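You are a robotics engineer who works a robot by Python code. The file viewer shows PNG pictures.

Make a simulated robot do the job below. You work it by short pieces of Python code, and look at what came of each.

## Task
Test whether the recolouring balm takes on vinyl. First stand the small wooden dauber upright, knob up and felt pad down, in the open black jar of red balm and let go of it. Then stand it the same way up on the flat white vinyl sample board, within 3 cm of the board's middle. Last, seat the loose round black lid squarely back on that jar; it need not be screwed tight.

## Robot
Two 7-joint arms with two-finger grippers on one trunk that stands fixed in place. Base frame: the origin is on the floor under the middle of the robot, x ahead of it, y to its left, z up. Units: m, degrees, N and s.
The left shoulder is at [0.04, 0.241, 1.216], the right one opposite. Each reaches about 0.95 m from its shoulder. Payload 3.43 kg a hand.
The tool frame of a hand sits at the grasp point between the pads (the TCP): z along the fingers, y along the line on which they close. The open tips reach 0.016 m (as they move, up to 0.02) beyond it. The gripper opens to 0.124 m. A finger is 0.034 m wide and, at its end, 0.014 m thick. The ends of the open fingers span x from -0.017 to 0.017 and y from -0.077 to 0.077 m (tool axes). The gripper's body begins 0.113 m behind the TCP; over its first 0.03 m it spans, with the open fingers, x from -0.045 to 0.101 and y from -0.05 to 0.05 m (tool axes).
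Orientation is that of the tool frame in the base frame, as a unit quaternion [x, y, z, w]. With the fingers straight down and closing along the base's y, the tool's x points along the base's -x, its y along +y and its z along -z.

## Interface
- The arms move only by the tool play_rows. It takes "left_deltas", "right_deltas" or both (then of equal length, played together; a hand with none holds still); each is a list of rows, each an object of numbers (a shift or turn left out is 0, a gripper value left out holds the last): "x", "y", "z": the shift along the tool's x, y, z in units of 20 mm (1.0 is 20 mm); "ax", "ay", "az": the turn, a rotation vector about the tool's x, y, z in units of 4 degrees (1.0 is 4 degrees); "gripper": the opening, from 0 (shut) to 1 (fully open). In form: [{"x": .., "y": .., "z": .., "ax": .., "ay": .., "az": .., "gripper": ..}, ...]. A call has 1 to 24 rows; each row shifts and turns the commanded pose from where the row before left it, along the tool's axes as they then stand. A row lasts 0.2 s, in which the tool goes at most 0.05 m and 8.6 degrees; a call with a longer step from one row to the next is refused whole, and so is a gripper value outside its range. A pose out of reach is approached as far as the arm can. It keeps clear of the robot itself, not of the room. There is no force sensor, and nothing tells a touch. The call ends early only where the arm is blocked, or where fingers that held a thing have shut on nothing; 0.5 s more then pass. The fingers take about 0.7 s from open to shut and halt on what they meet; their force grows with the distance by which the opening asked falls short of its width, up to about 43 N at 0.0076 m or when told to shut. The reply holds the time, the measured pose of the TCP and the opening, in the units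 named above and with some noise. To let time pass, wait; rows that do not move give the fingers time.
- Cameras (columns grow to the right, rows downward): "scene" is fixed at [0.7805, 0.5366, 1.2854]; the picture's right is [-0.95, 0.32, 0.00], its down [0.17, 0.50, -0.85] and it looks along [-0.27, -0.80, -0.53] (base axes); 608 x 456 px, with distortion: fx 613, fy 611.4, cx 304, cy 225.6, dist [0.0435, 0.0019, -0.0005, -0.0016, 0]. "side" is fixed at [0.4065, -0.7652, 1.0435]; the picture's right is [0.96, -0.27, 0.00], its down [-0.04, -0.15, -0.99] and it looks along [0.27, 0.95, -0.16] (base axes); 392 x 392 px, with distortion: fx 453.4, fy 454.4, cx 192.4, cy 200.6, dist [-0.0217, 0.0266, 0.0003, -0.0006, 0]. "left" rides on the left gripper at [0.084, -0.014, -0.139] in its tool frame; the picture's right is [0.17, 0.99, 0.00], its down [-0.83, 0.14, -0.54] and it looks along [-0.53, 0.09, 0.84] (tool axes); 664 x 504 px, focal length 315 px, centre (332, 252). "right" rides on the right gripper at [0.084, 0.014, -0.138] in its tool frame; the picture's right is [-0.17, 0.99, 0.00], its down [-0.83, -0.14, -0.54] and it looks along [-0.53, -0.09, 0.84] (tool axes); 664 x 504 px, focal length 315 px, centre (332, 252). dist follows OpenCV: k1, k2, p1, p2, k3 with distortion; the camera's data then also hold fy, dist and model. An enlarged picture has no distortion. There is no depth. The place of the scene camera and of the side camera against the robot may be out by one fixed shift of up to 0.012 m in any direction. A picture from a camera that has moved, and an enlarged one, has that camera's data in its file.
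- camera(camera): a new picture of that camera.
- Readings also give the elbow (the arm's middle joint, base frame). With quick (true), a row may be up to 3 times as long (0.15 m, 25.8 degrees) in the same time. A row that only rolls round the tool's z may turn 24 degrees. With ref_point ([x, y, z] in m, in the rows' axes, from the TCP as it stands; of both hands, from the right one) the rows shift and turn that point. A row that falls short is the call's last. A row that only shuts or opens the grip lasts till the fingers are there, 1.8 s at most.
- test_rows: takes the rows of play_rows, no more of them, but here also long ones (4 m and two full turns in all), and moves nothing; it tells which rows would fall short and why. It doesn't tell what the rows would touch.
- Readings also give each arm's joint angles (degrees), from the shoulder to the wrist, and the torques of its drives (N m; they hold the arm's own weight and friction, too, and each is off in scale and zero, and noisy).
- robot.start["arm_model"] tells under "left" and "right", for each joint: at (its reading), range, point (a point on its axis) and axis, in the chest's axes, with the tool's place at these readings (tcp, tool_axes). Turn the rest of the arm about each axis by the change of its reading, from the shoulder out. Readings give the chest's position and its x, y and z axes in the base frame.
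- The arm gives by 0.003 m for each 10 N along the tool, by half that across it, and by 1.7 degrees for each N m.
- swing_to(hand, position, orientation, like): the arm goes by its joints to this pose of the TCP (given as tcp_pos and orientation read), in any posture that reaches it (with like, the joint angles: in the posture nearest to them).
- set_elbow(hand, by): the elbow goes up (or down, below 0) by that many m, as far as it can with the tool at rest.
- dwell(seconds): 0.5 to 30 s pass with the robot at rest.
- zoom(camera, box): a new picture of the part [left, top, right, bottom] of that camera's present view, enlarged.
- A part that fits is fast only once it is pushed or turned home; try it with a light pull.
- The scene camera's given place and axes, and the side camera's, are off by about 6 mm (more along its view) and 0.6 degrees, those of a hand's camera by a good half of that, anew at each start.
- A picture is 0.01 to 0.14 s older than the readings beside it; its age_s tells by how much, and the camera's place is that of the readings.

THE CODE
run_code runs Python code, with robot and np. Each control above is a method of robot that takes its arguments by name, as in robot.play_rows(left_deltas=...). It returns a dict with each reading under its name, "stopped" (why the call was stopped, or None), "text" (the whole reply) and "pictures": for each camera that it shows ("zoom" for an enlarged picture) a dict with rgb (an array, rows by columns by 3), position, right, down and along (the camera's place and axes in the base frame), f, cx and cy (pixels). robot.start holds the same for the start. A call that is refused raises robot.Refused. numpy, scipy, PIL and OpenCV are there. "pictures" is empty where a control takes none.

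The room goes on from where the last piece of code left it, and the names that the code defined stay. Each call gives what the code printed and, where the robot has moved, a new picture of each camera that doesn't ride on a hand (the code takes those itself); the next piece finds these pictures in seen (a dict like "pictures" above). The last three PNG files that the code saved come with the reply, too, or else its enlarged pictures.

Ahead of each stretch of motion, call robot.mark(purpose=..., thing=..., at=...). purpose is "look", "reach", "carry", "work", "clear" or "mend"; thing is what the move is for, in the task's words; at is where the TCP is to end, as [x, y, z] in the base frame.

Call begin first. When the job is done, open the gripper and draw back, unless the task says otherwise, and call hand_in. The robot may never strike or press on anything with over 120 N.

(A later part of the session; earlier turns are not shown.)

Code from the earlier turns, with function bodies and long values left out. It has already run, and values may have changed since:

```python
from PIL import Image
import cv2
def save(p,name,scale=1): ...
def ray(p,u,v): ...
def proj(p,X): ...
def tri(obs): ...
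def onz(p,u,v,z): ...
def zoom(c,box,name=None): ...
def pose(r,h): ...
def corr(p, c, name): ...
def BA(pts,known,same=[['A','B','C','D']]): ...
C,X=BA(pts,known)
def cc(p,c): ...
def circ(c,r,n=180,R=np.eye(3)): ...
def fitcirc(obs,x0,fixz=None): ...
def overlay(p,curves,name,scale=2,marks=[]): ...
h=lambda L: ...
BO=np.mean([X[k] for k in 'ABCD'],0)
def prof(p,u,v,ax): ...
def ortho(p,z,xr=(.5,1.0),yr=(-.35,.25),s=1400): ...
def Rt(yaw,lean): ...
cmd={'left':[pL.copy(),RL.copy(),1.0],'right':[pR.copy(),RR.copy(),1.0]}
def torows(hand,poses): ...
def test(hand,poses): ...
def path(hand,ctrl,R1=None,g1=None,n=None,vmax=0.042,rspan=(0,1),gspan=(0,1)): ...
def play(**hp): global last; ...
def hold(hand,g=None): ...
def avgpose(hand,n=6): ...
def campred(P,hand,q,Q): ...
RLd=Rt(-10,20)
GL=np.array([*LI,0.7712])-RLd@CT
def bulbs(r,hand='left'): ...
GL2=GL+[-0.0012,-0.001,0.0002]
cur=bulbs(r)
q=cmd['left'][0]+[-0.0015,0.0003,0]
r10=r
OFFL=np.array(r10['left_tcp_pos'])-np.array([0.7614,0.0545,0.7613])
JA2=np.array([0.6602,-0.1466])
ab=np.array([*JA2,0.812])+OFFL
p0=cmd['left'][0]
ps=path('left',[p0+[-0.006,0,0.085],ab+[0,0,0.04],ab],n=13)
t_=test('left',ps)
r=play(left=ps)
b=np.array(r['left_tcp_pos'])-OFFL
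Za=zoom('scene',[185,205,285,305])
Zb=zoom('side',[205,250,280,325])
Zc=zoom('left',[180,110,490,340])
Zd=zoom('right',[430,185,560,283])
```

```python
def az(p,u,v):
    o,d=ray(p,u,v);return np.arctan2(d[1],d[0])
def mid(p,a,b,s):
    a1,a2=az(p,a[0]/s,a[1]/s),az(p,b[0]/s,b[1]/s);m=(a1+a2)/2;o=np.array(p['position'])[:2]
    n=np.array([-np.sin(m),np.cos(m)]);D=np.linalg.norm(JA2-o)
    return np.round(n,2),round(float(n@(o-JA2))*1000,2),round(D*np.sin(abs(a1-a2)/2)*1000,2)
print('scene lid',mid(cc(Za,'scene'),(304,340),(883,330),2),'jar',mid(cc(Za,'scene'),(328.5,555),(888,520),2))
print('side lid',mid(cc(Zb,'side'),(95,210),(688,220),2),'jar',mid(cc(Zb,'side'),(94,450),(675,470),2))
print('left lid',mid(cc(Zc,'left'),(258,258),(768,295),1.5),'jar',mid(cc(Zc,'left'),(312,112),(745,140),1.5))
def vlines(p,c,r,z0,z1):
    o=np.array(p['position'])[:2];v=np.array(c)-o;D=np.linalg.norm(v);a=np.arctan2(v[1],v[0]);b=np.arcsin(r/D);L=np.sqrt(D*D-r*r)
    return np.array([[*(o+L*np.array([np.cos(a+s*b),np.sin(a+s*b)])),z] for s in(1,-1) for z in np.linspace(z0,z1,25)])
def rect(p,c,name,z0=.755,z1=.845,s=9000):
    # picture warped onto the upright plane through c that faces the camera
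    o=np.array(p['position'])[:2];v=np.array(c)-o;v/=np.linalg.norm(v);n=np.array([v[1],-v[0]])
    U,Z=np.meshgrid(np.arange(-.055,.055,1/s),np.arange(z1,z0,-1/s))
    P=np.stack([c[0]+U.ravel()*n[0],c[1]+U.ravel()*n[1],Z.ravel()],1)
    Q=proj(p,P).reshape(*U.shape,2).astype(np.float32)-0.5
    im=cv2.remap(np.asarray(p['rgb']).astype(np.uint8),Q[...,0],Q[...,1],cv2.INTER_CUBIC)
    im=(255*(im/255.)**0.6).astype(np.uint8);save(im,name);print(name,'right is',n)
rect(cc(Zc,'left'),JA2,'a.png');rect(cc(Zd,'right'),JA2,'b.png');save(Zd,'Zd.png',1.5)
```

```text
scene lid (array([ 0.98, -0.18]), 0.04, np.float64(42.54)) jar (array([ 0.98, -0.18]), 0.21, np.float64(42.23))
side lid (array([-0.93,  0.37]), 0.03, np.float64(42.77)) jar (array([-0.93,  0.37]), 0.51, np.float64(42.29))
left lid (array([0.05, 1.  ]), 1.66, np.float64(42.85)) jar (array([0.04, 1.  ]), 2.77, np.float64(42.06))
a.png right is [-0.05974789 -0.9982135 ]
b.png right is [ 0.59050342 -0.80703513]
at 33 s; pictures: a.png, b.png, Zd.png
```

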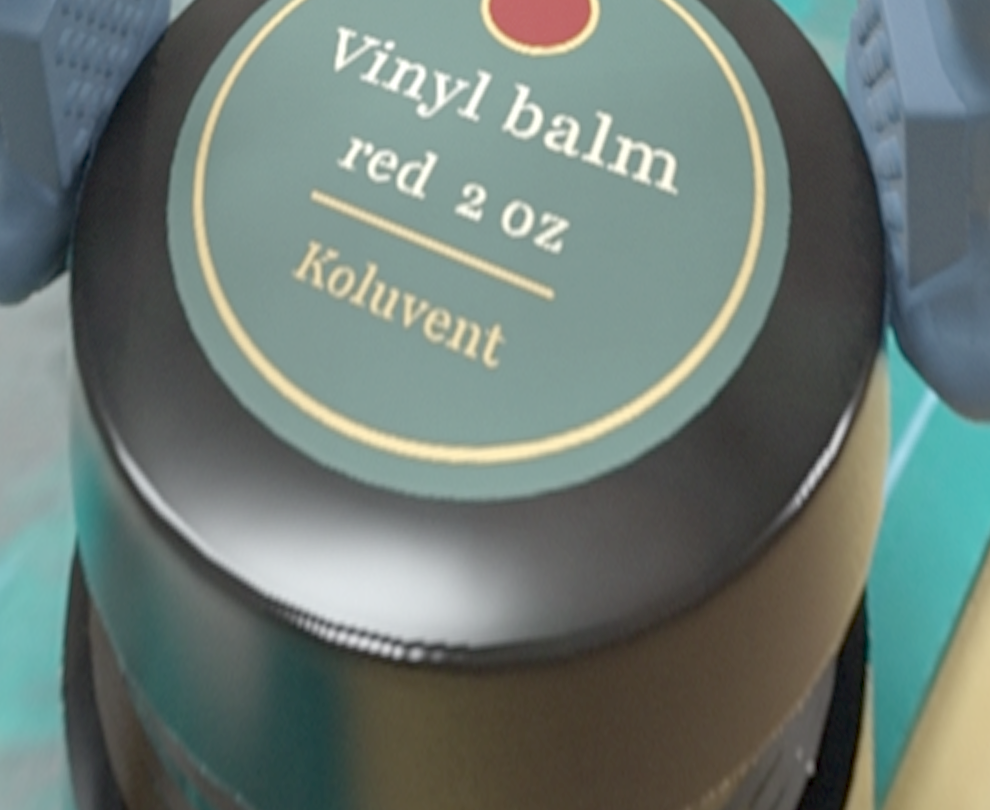

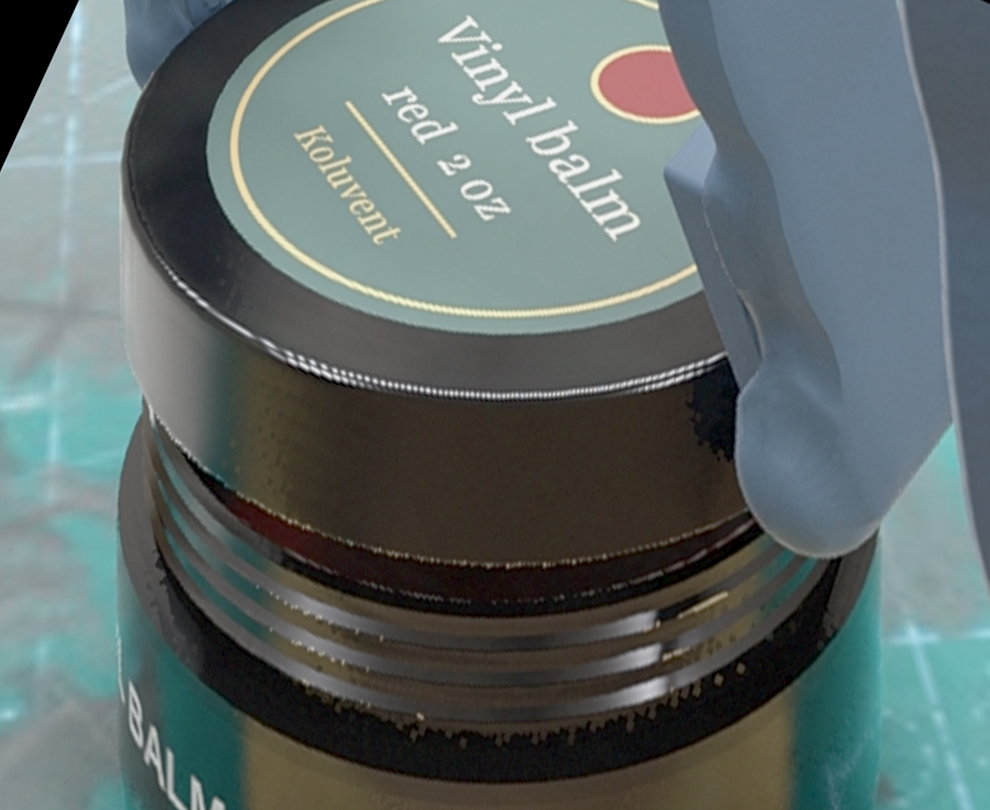

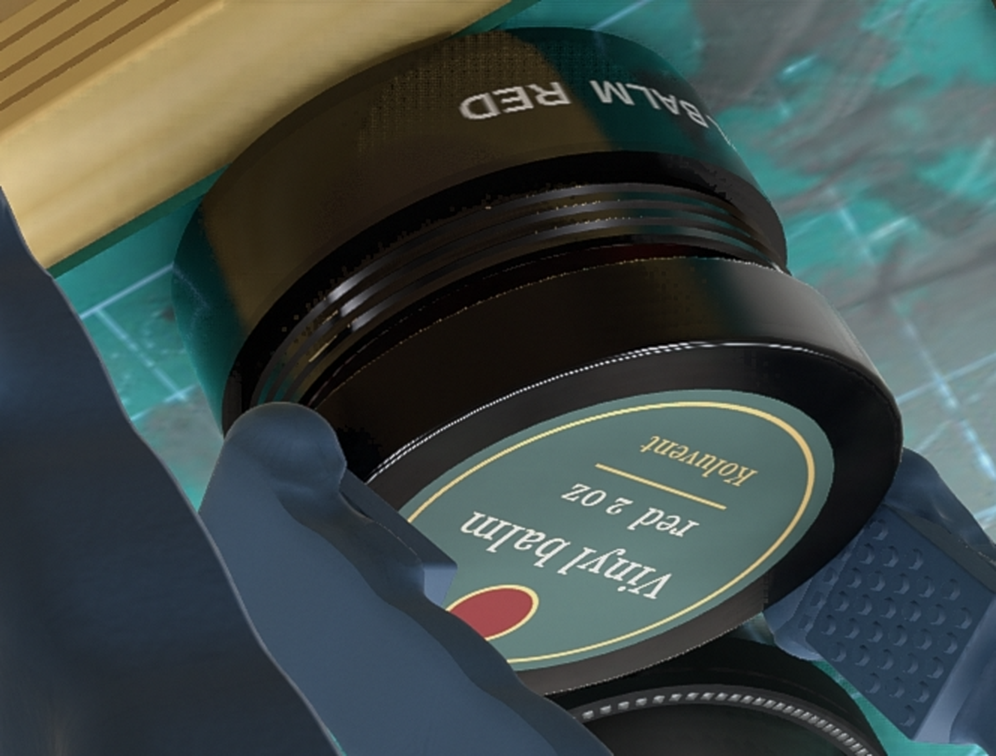

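```python
WANT=np.array([0.6586,-0.1463])
r=play(left=path('left',[np.array([0.6590,-0.1460,0.8290])],n=3));r12=r
def look4():
    global Za,Zb,Zc,Zd
    Za=zoom('scene',[185,205,285,305]);Zb=zoom('side',[205,250,280,325]);Zc=zoom('left',[180,110,490,340]);Zd=zoom('right',[430,185,560,283])
    ims=[]
    for z,c in((Za,'scene'),(Zb,'side'),(Zc,'left'),(Zd,'right')):
        rect(cc(z,c),JA2,'tmp.png',z0=.745,s=7000);ims.append(np.array(Image.open('tmp.png')))
    import os;os.remove('tmp.png')
    save(np.vstack([np.hstack(ims[:2]),np.hstack(ims[2:])]),'four.png')
look4()
```

```text
left t 33.7 stopped None pos [ 0.6601 -0.1469  0.8305] err mm [ 1.1 -0.9  1.5] rot err [-0.11  0.01  0.08] open 0.0848
  joints [80.2, -13.7, -104.9, 43.7, -124.5, 72.7, -145.5] torq [23.83, -4.91, 7.69, -2.27, -0.48, -0.64, 0.03]
tmp.png right is [-0.98334782  0.1817335 ]
tmp.png right is [ 0.92783137 -0.37299993]
tmp.png right is [-0.0696549  -0.99757115]
tmp.png right is [ 0.59069073 -0.80689805]
at 34 s; pictures: scene, side, four.png
```

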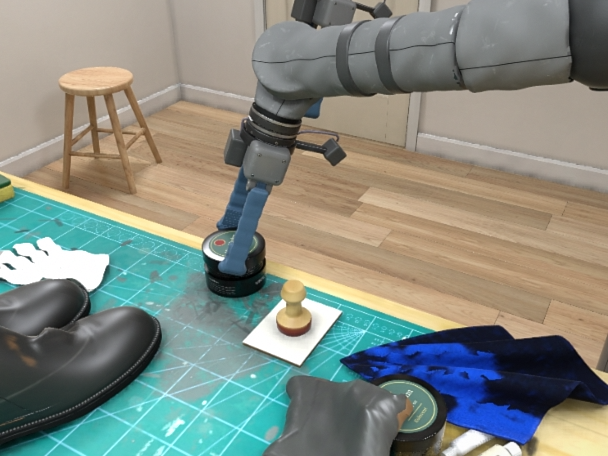

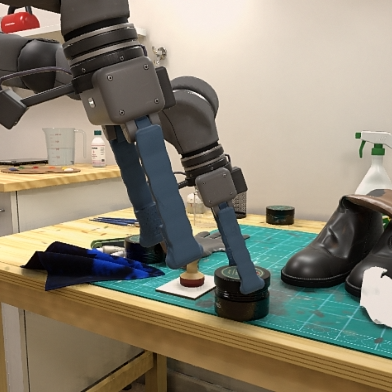

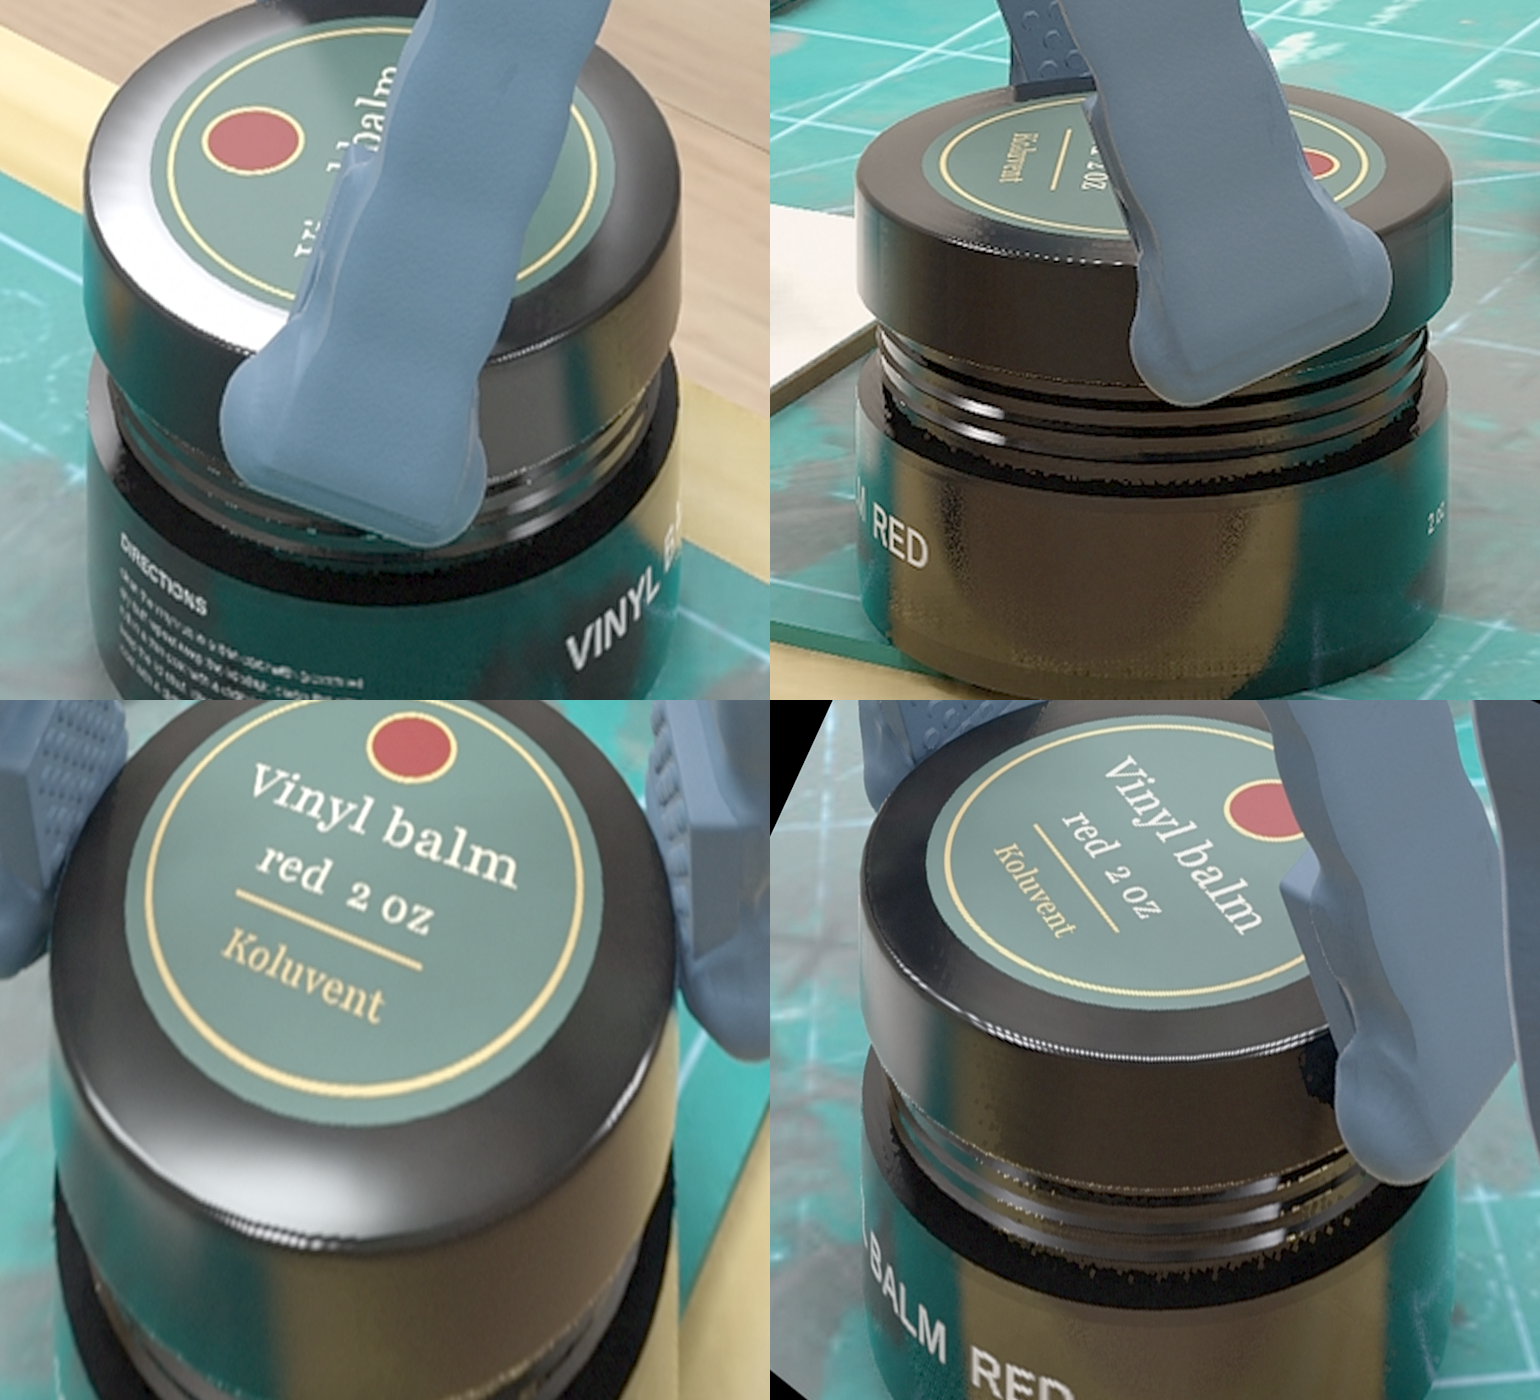

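```python
r=play(left=path('left',[cmd['left'][0]+[0,0,-0.0105]],n=5));r13=r
look4()
```

```text
left t 35.1 stopped None pos [ 0.6596 -0.1449  0.8205] err mm [0.6 1.1 2. ] rot err [-0.11  0.01  0.08] open 0.0848
  joints [79.2, -14.0, -105.2, 42.8, -124.6, 71.8, -145.4] torq [24.09, -4.0, 7.8, -1.08, -0.42, -0.61, -0.02]
tmp.png right is [-0.98334782  0.1817335 ]
tmp.png right is [ 0.92783137 -0.37299993]
tmp.png right is [-0.08157955 -0.99666683]
tmp.png right is [ 0.59050361 -0.807035  ]
at 35 s; pictures: scene, side, four.png
```

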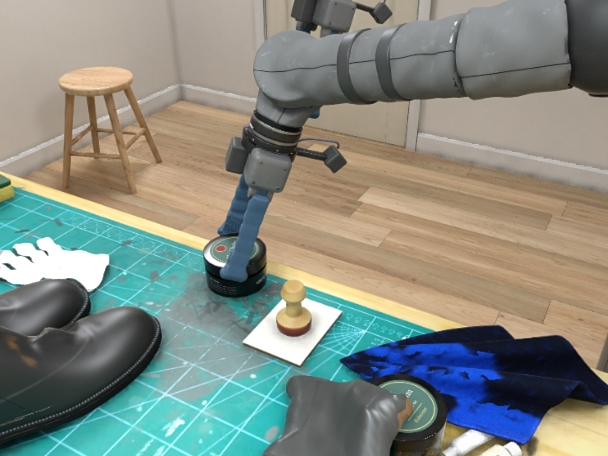

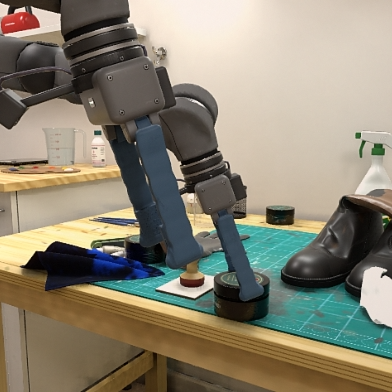

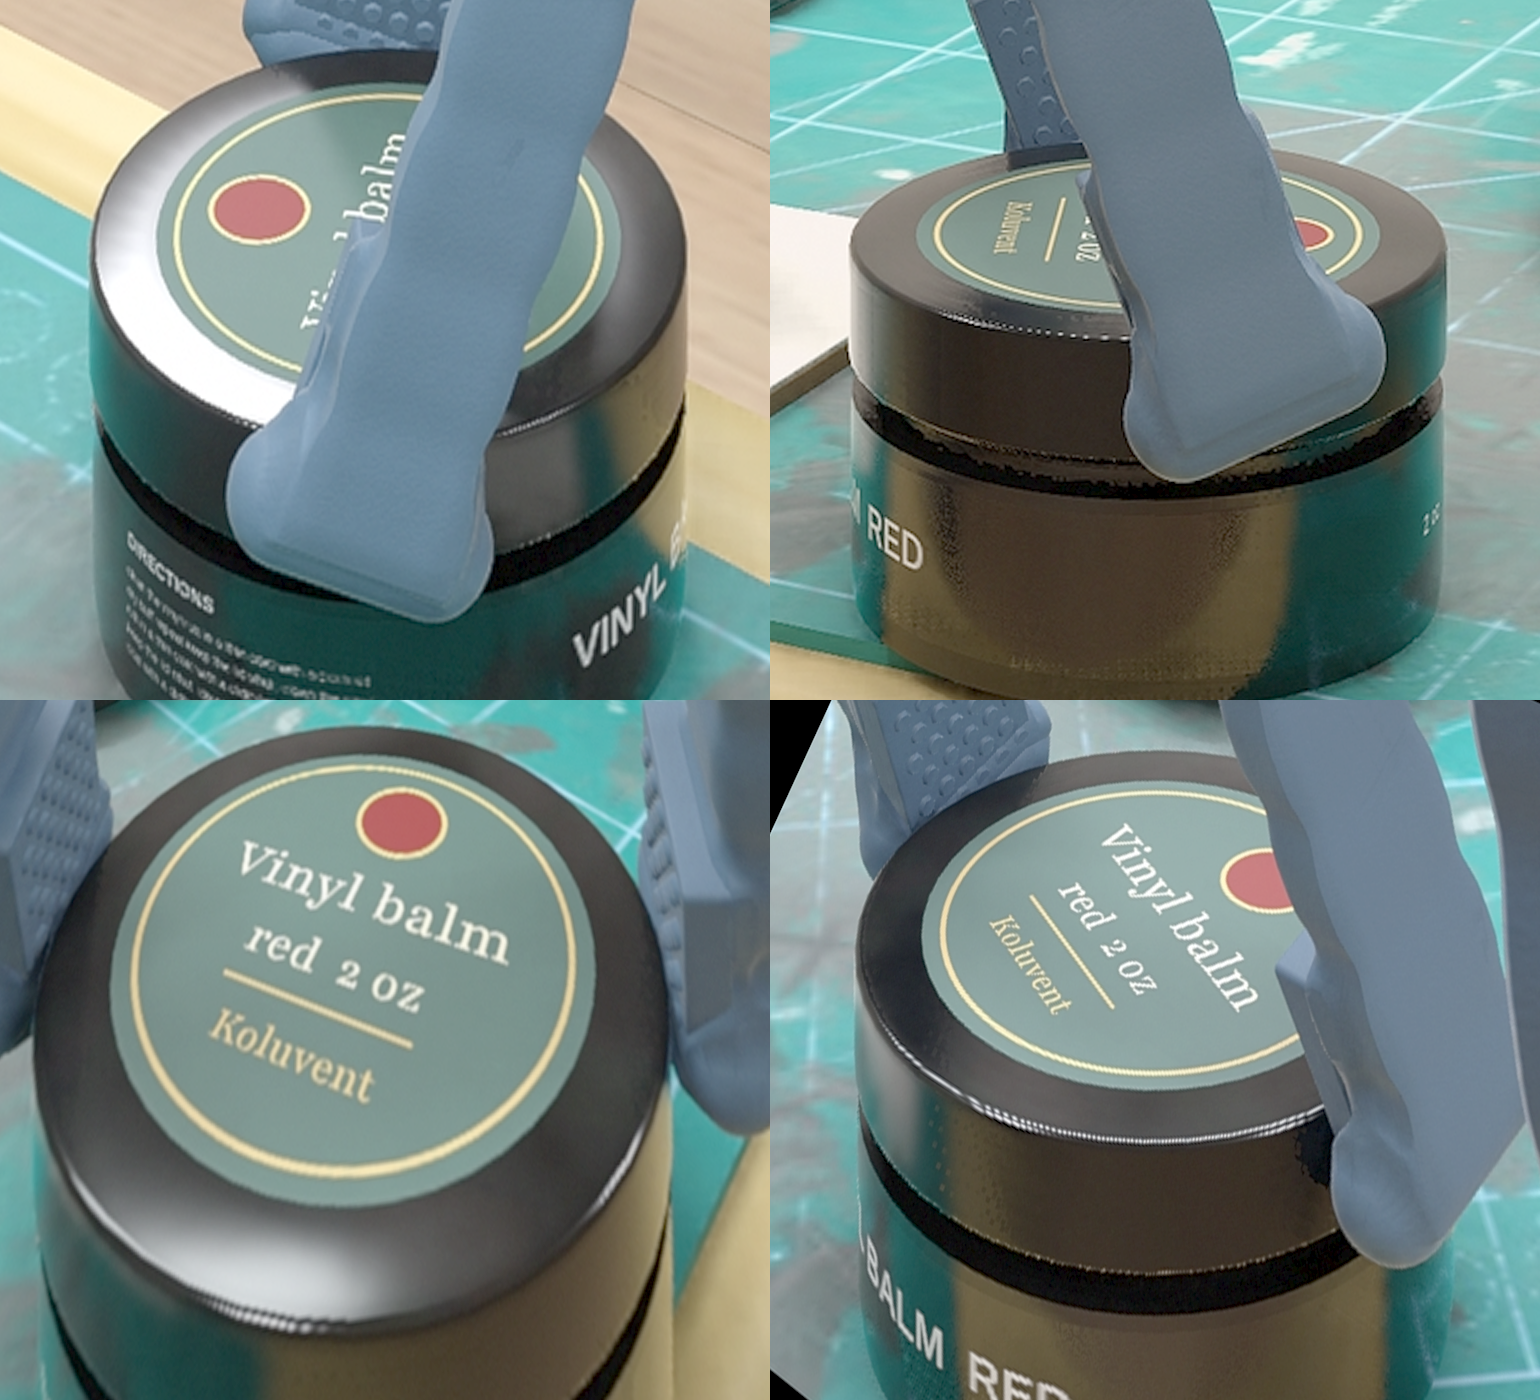

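```python
r=play(left=path('left',[cmd['left'][0]+[0,0,-0.0042]],n=3));r14=r
look4()
```

```text
left t 36.0 stopped None pos [ 0.659  -0.1465  0.8199] err mm [ 0.  -0.5  5.6] rot err [-0.11  0.01  0.08] open 0.0848
  joints [79.0, -14.1, -105.2, 42.5, -124.6, 71.7, -145.5] torq [19.56, -4.42, 6.26, -1.92, -0.02, -0.53, -0.17]
tmp.png right is [-0.98334782  0.1817335 ]
tmp.png right is [ 0.92783137 -0.37299993]
tmp.png right is [-0.07819942 -0.99693774]
tmp.png right is [ 0.58990629 -0.80747171]
at 36 s; pictures: scene, side, four.png
```

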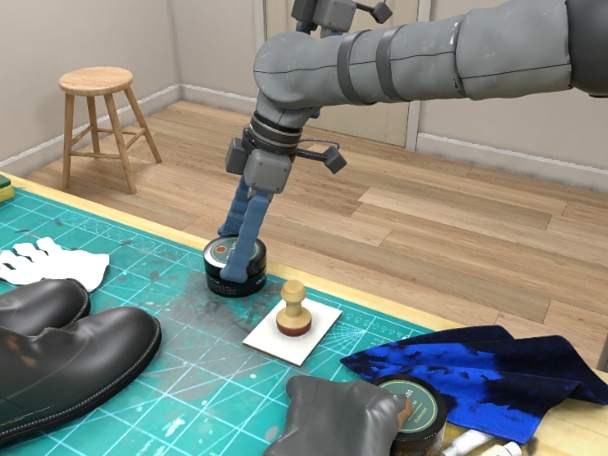

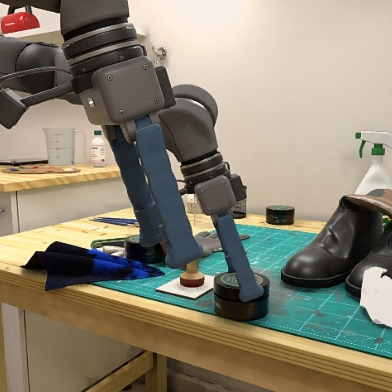

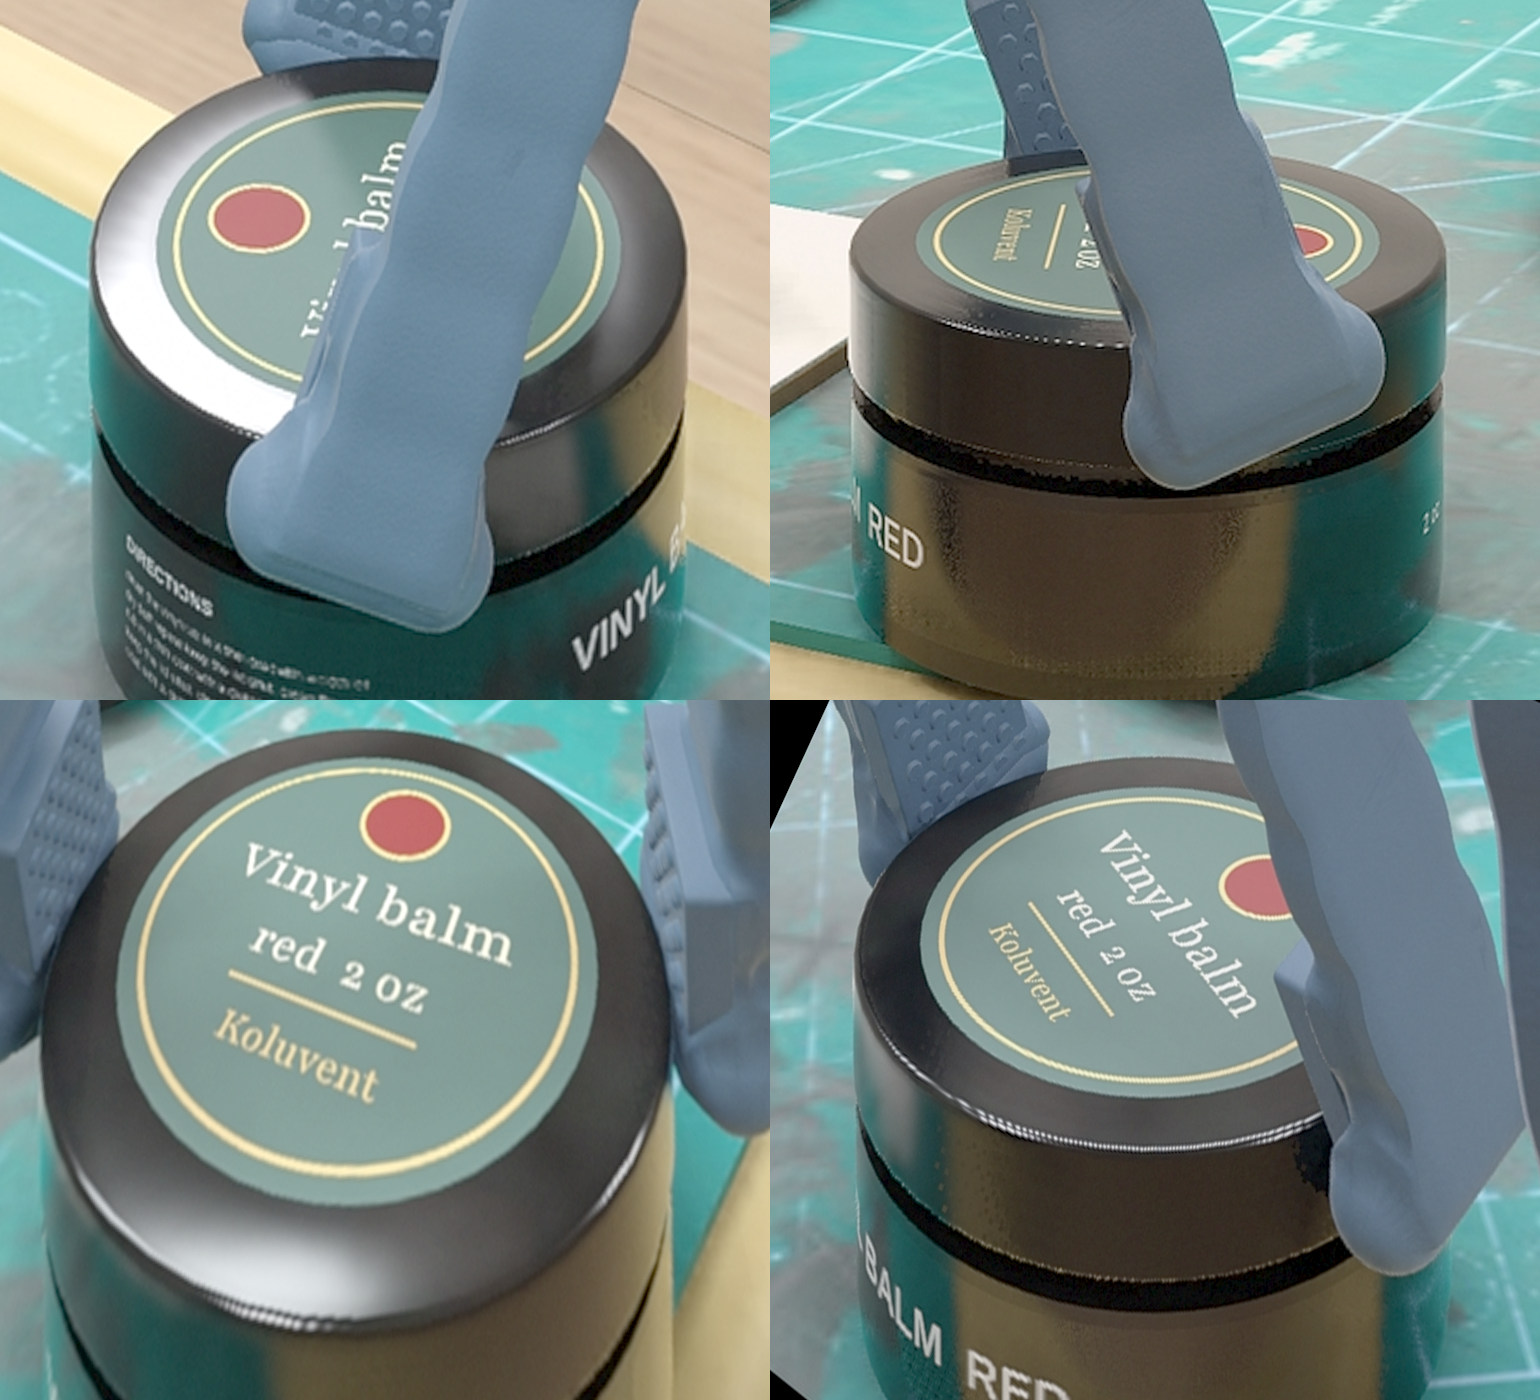

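```python
ENDL=np.array([0.60,-0.10,0.95])
robot.mark(purpose='clear',thing='round black lid seated on the jar',at=ENDL.tolist())
q=cmd['left'][0]+[0,0,0.003]
r=play(left=[(q,RLd,0.74),(q,RLd,0.9)])
assert r['left_opening']>0.10
ps=path('left',[q+[-0.005,0,0.08],ENDL],g1=1.0,n=8,gspan=(0.3,0.9))
t_=test('left',ps);print(t_);assert 'every row' in t_
r=play(left=ps);r15=r
Za=zoom('scene',[185,205,285,305]);Zb=zoom('side',[205,250,280,325]);Zd=zoom('right',[430,185,560,283]);LF=robot.camera(camera='left')['pictures']['left']
u,v=proj(LF,[*JA2,.79])[0];Zc=zoom('left',[int(u-85),int(v-65),int(u+85),int(v+65)])
ims=[]
for z,c in((Za,'scene'),(Zb,'side'),(Zc,'left'),(Zd,'right')):
    rect(cc(z,c),JA2,'tmp.png',z0=.745,s=6000);ims.append(np.array(Image.open('tmp.png')))
import os;os.remove('tmp.png')
save(np.vstack([np.hstack(ims[:2]),np.hstack(ims[2:])]),'four.png')
Ze=zoom('scene',[190,220,360,375]);overlay(cc(Ze,'scene'),[circ(BO,.021,50),circ(BO+[0,0,.0633],.012,30)],'Ze.png',1.5,[X[k] for k in 'BCD'])
save(LF,'LF.png',1.5)
```

```text
left t 36.8 stopped None pos [ 0.6592 -0.1464  0.8186] err mm [ 0.2 -0.4  1.3] rot err [-0.11  0.01  0.08] open 0.1112
  joints [79.0, -14.0, -105.3, 42.6, -124.6, 71.6, -145.4] torq [24.55, -4.84, 8.02, -1.1, -0.34, -0.56, -0.01]
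every row is in reach
left t 38.9 stopped None pos [ 0.6017 -0.1003  0.9524] err mm [ 1.7 -0.3  2.4] rot err [-0.35 -0.09  0.04] open 0.1212
  joints [95.2, 2.0, -102.6, 78.7, -125.9, 84.4, -134.0] torq [24.14, -0.53, 11.62, -2.95, -0.36, -0.44, -0.13]
tmp.png right is [-0.98334782  0.1817335 ]
tmp.png right is [ 0.92783137 -0.37299993]
tmp.png right is [-0.28760603 -0.9577488 ]
tmp.png right is [ 0.59069118 -0.80689772]
at 39 s; pictures: scene, side, four.png, Ze.png, LF.png
```

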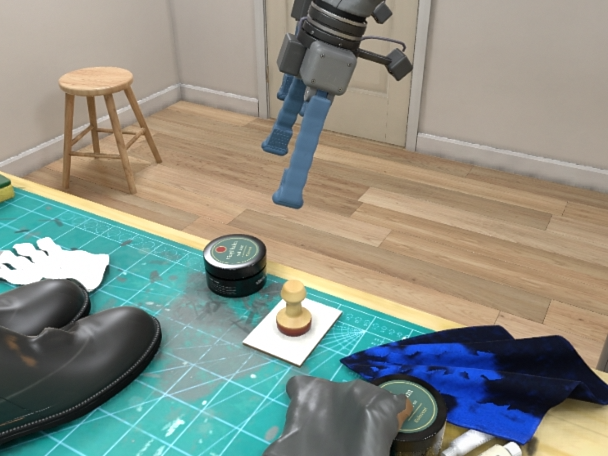

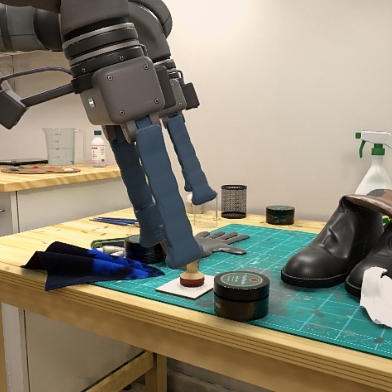

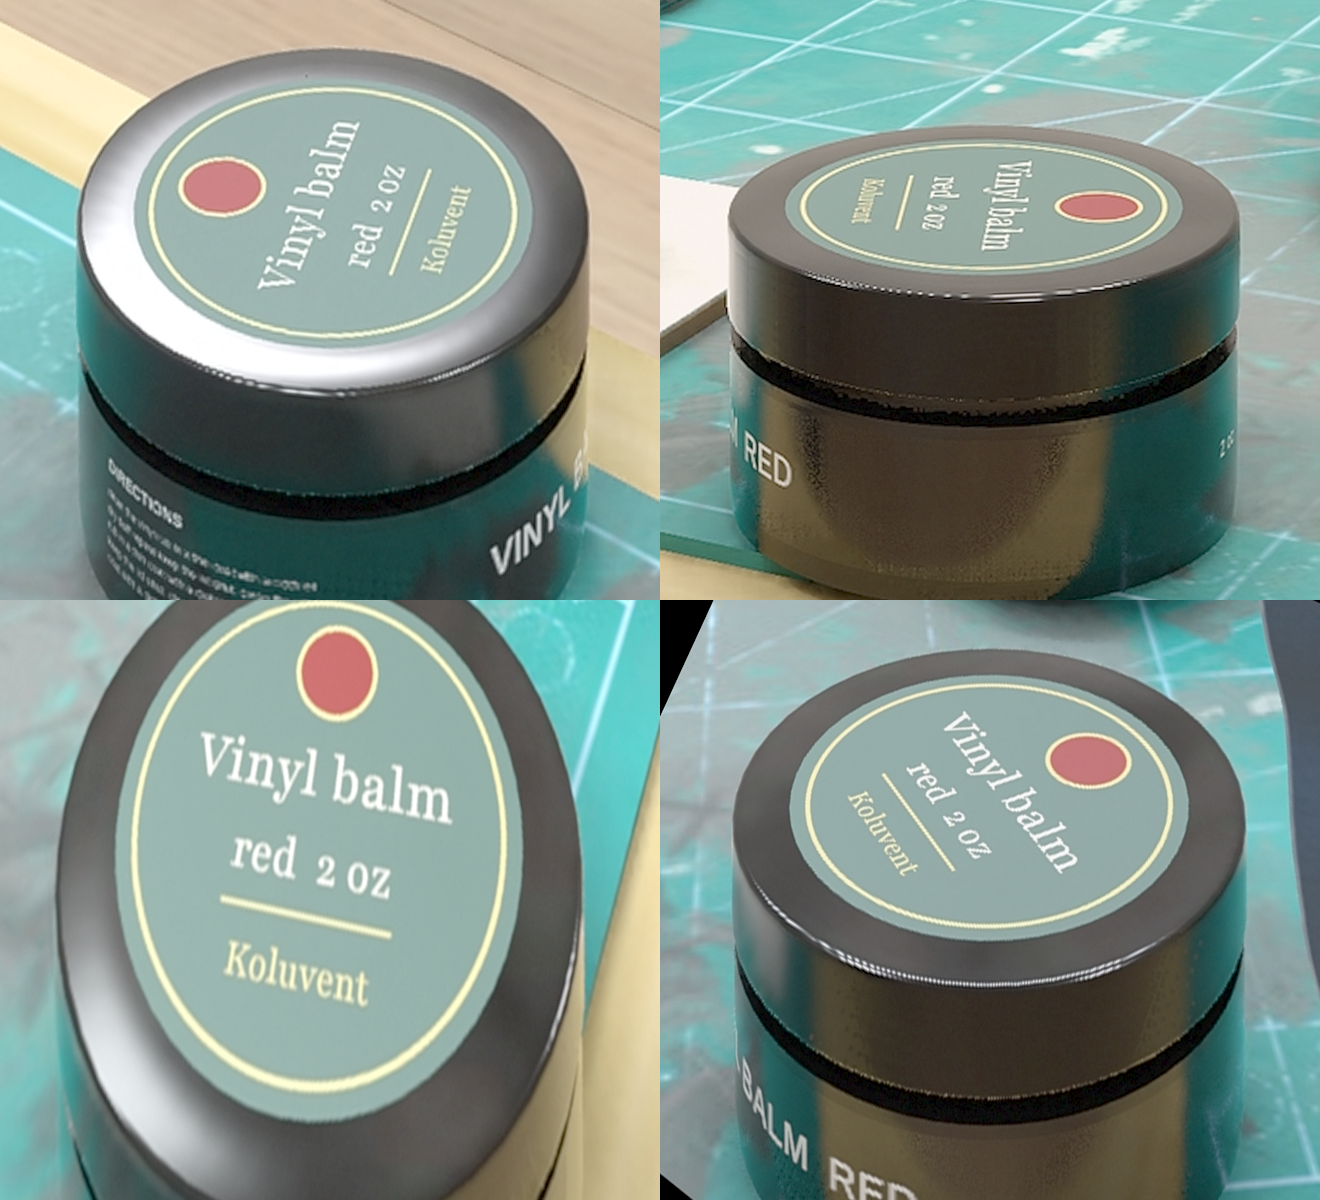

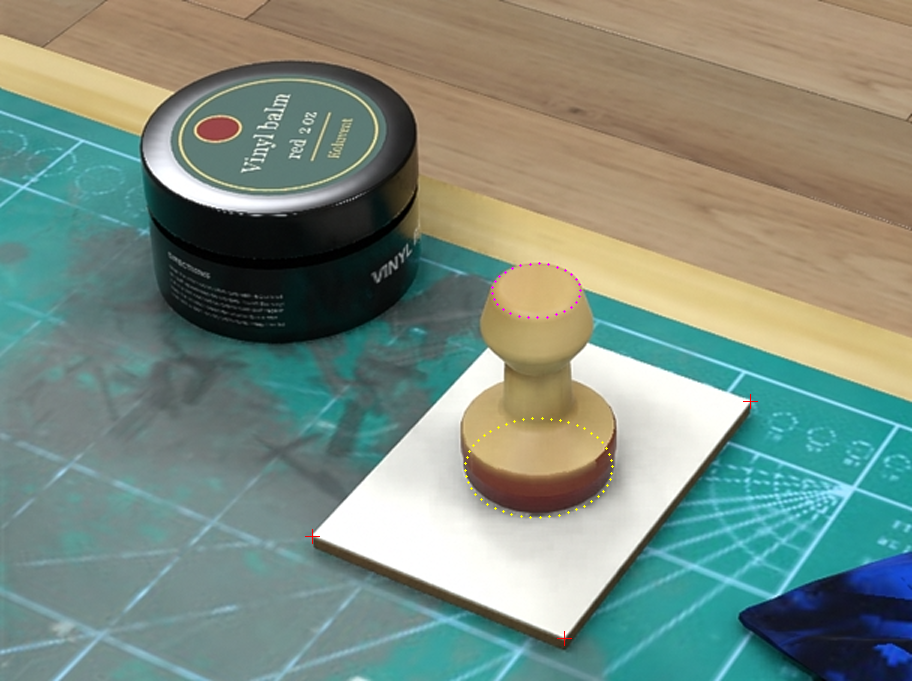

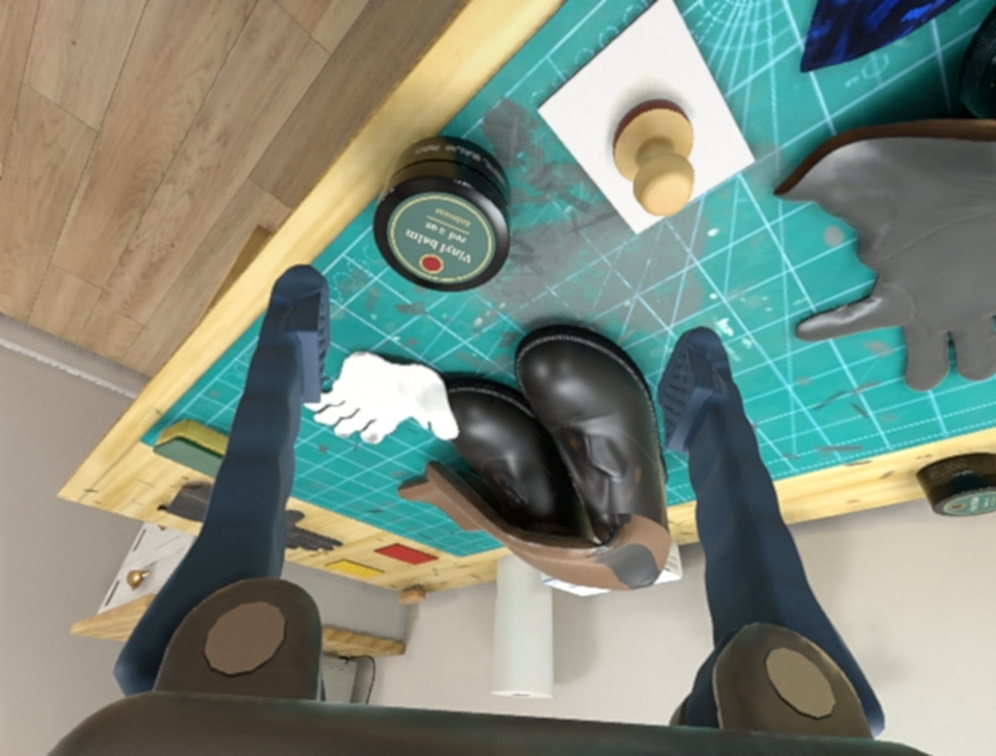

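Request:
hand_in()

```text
Handed in.
```

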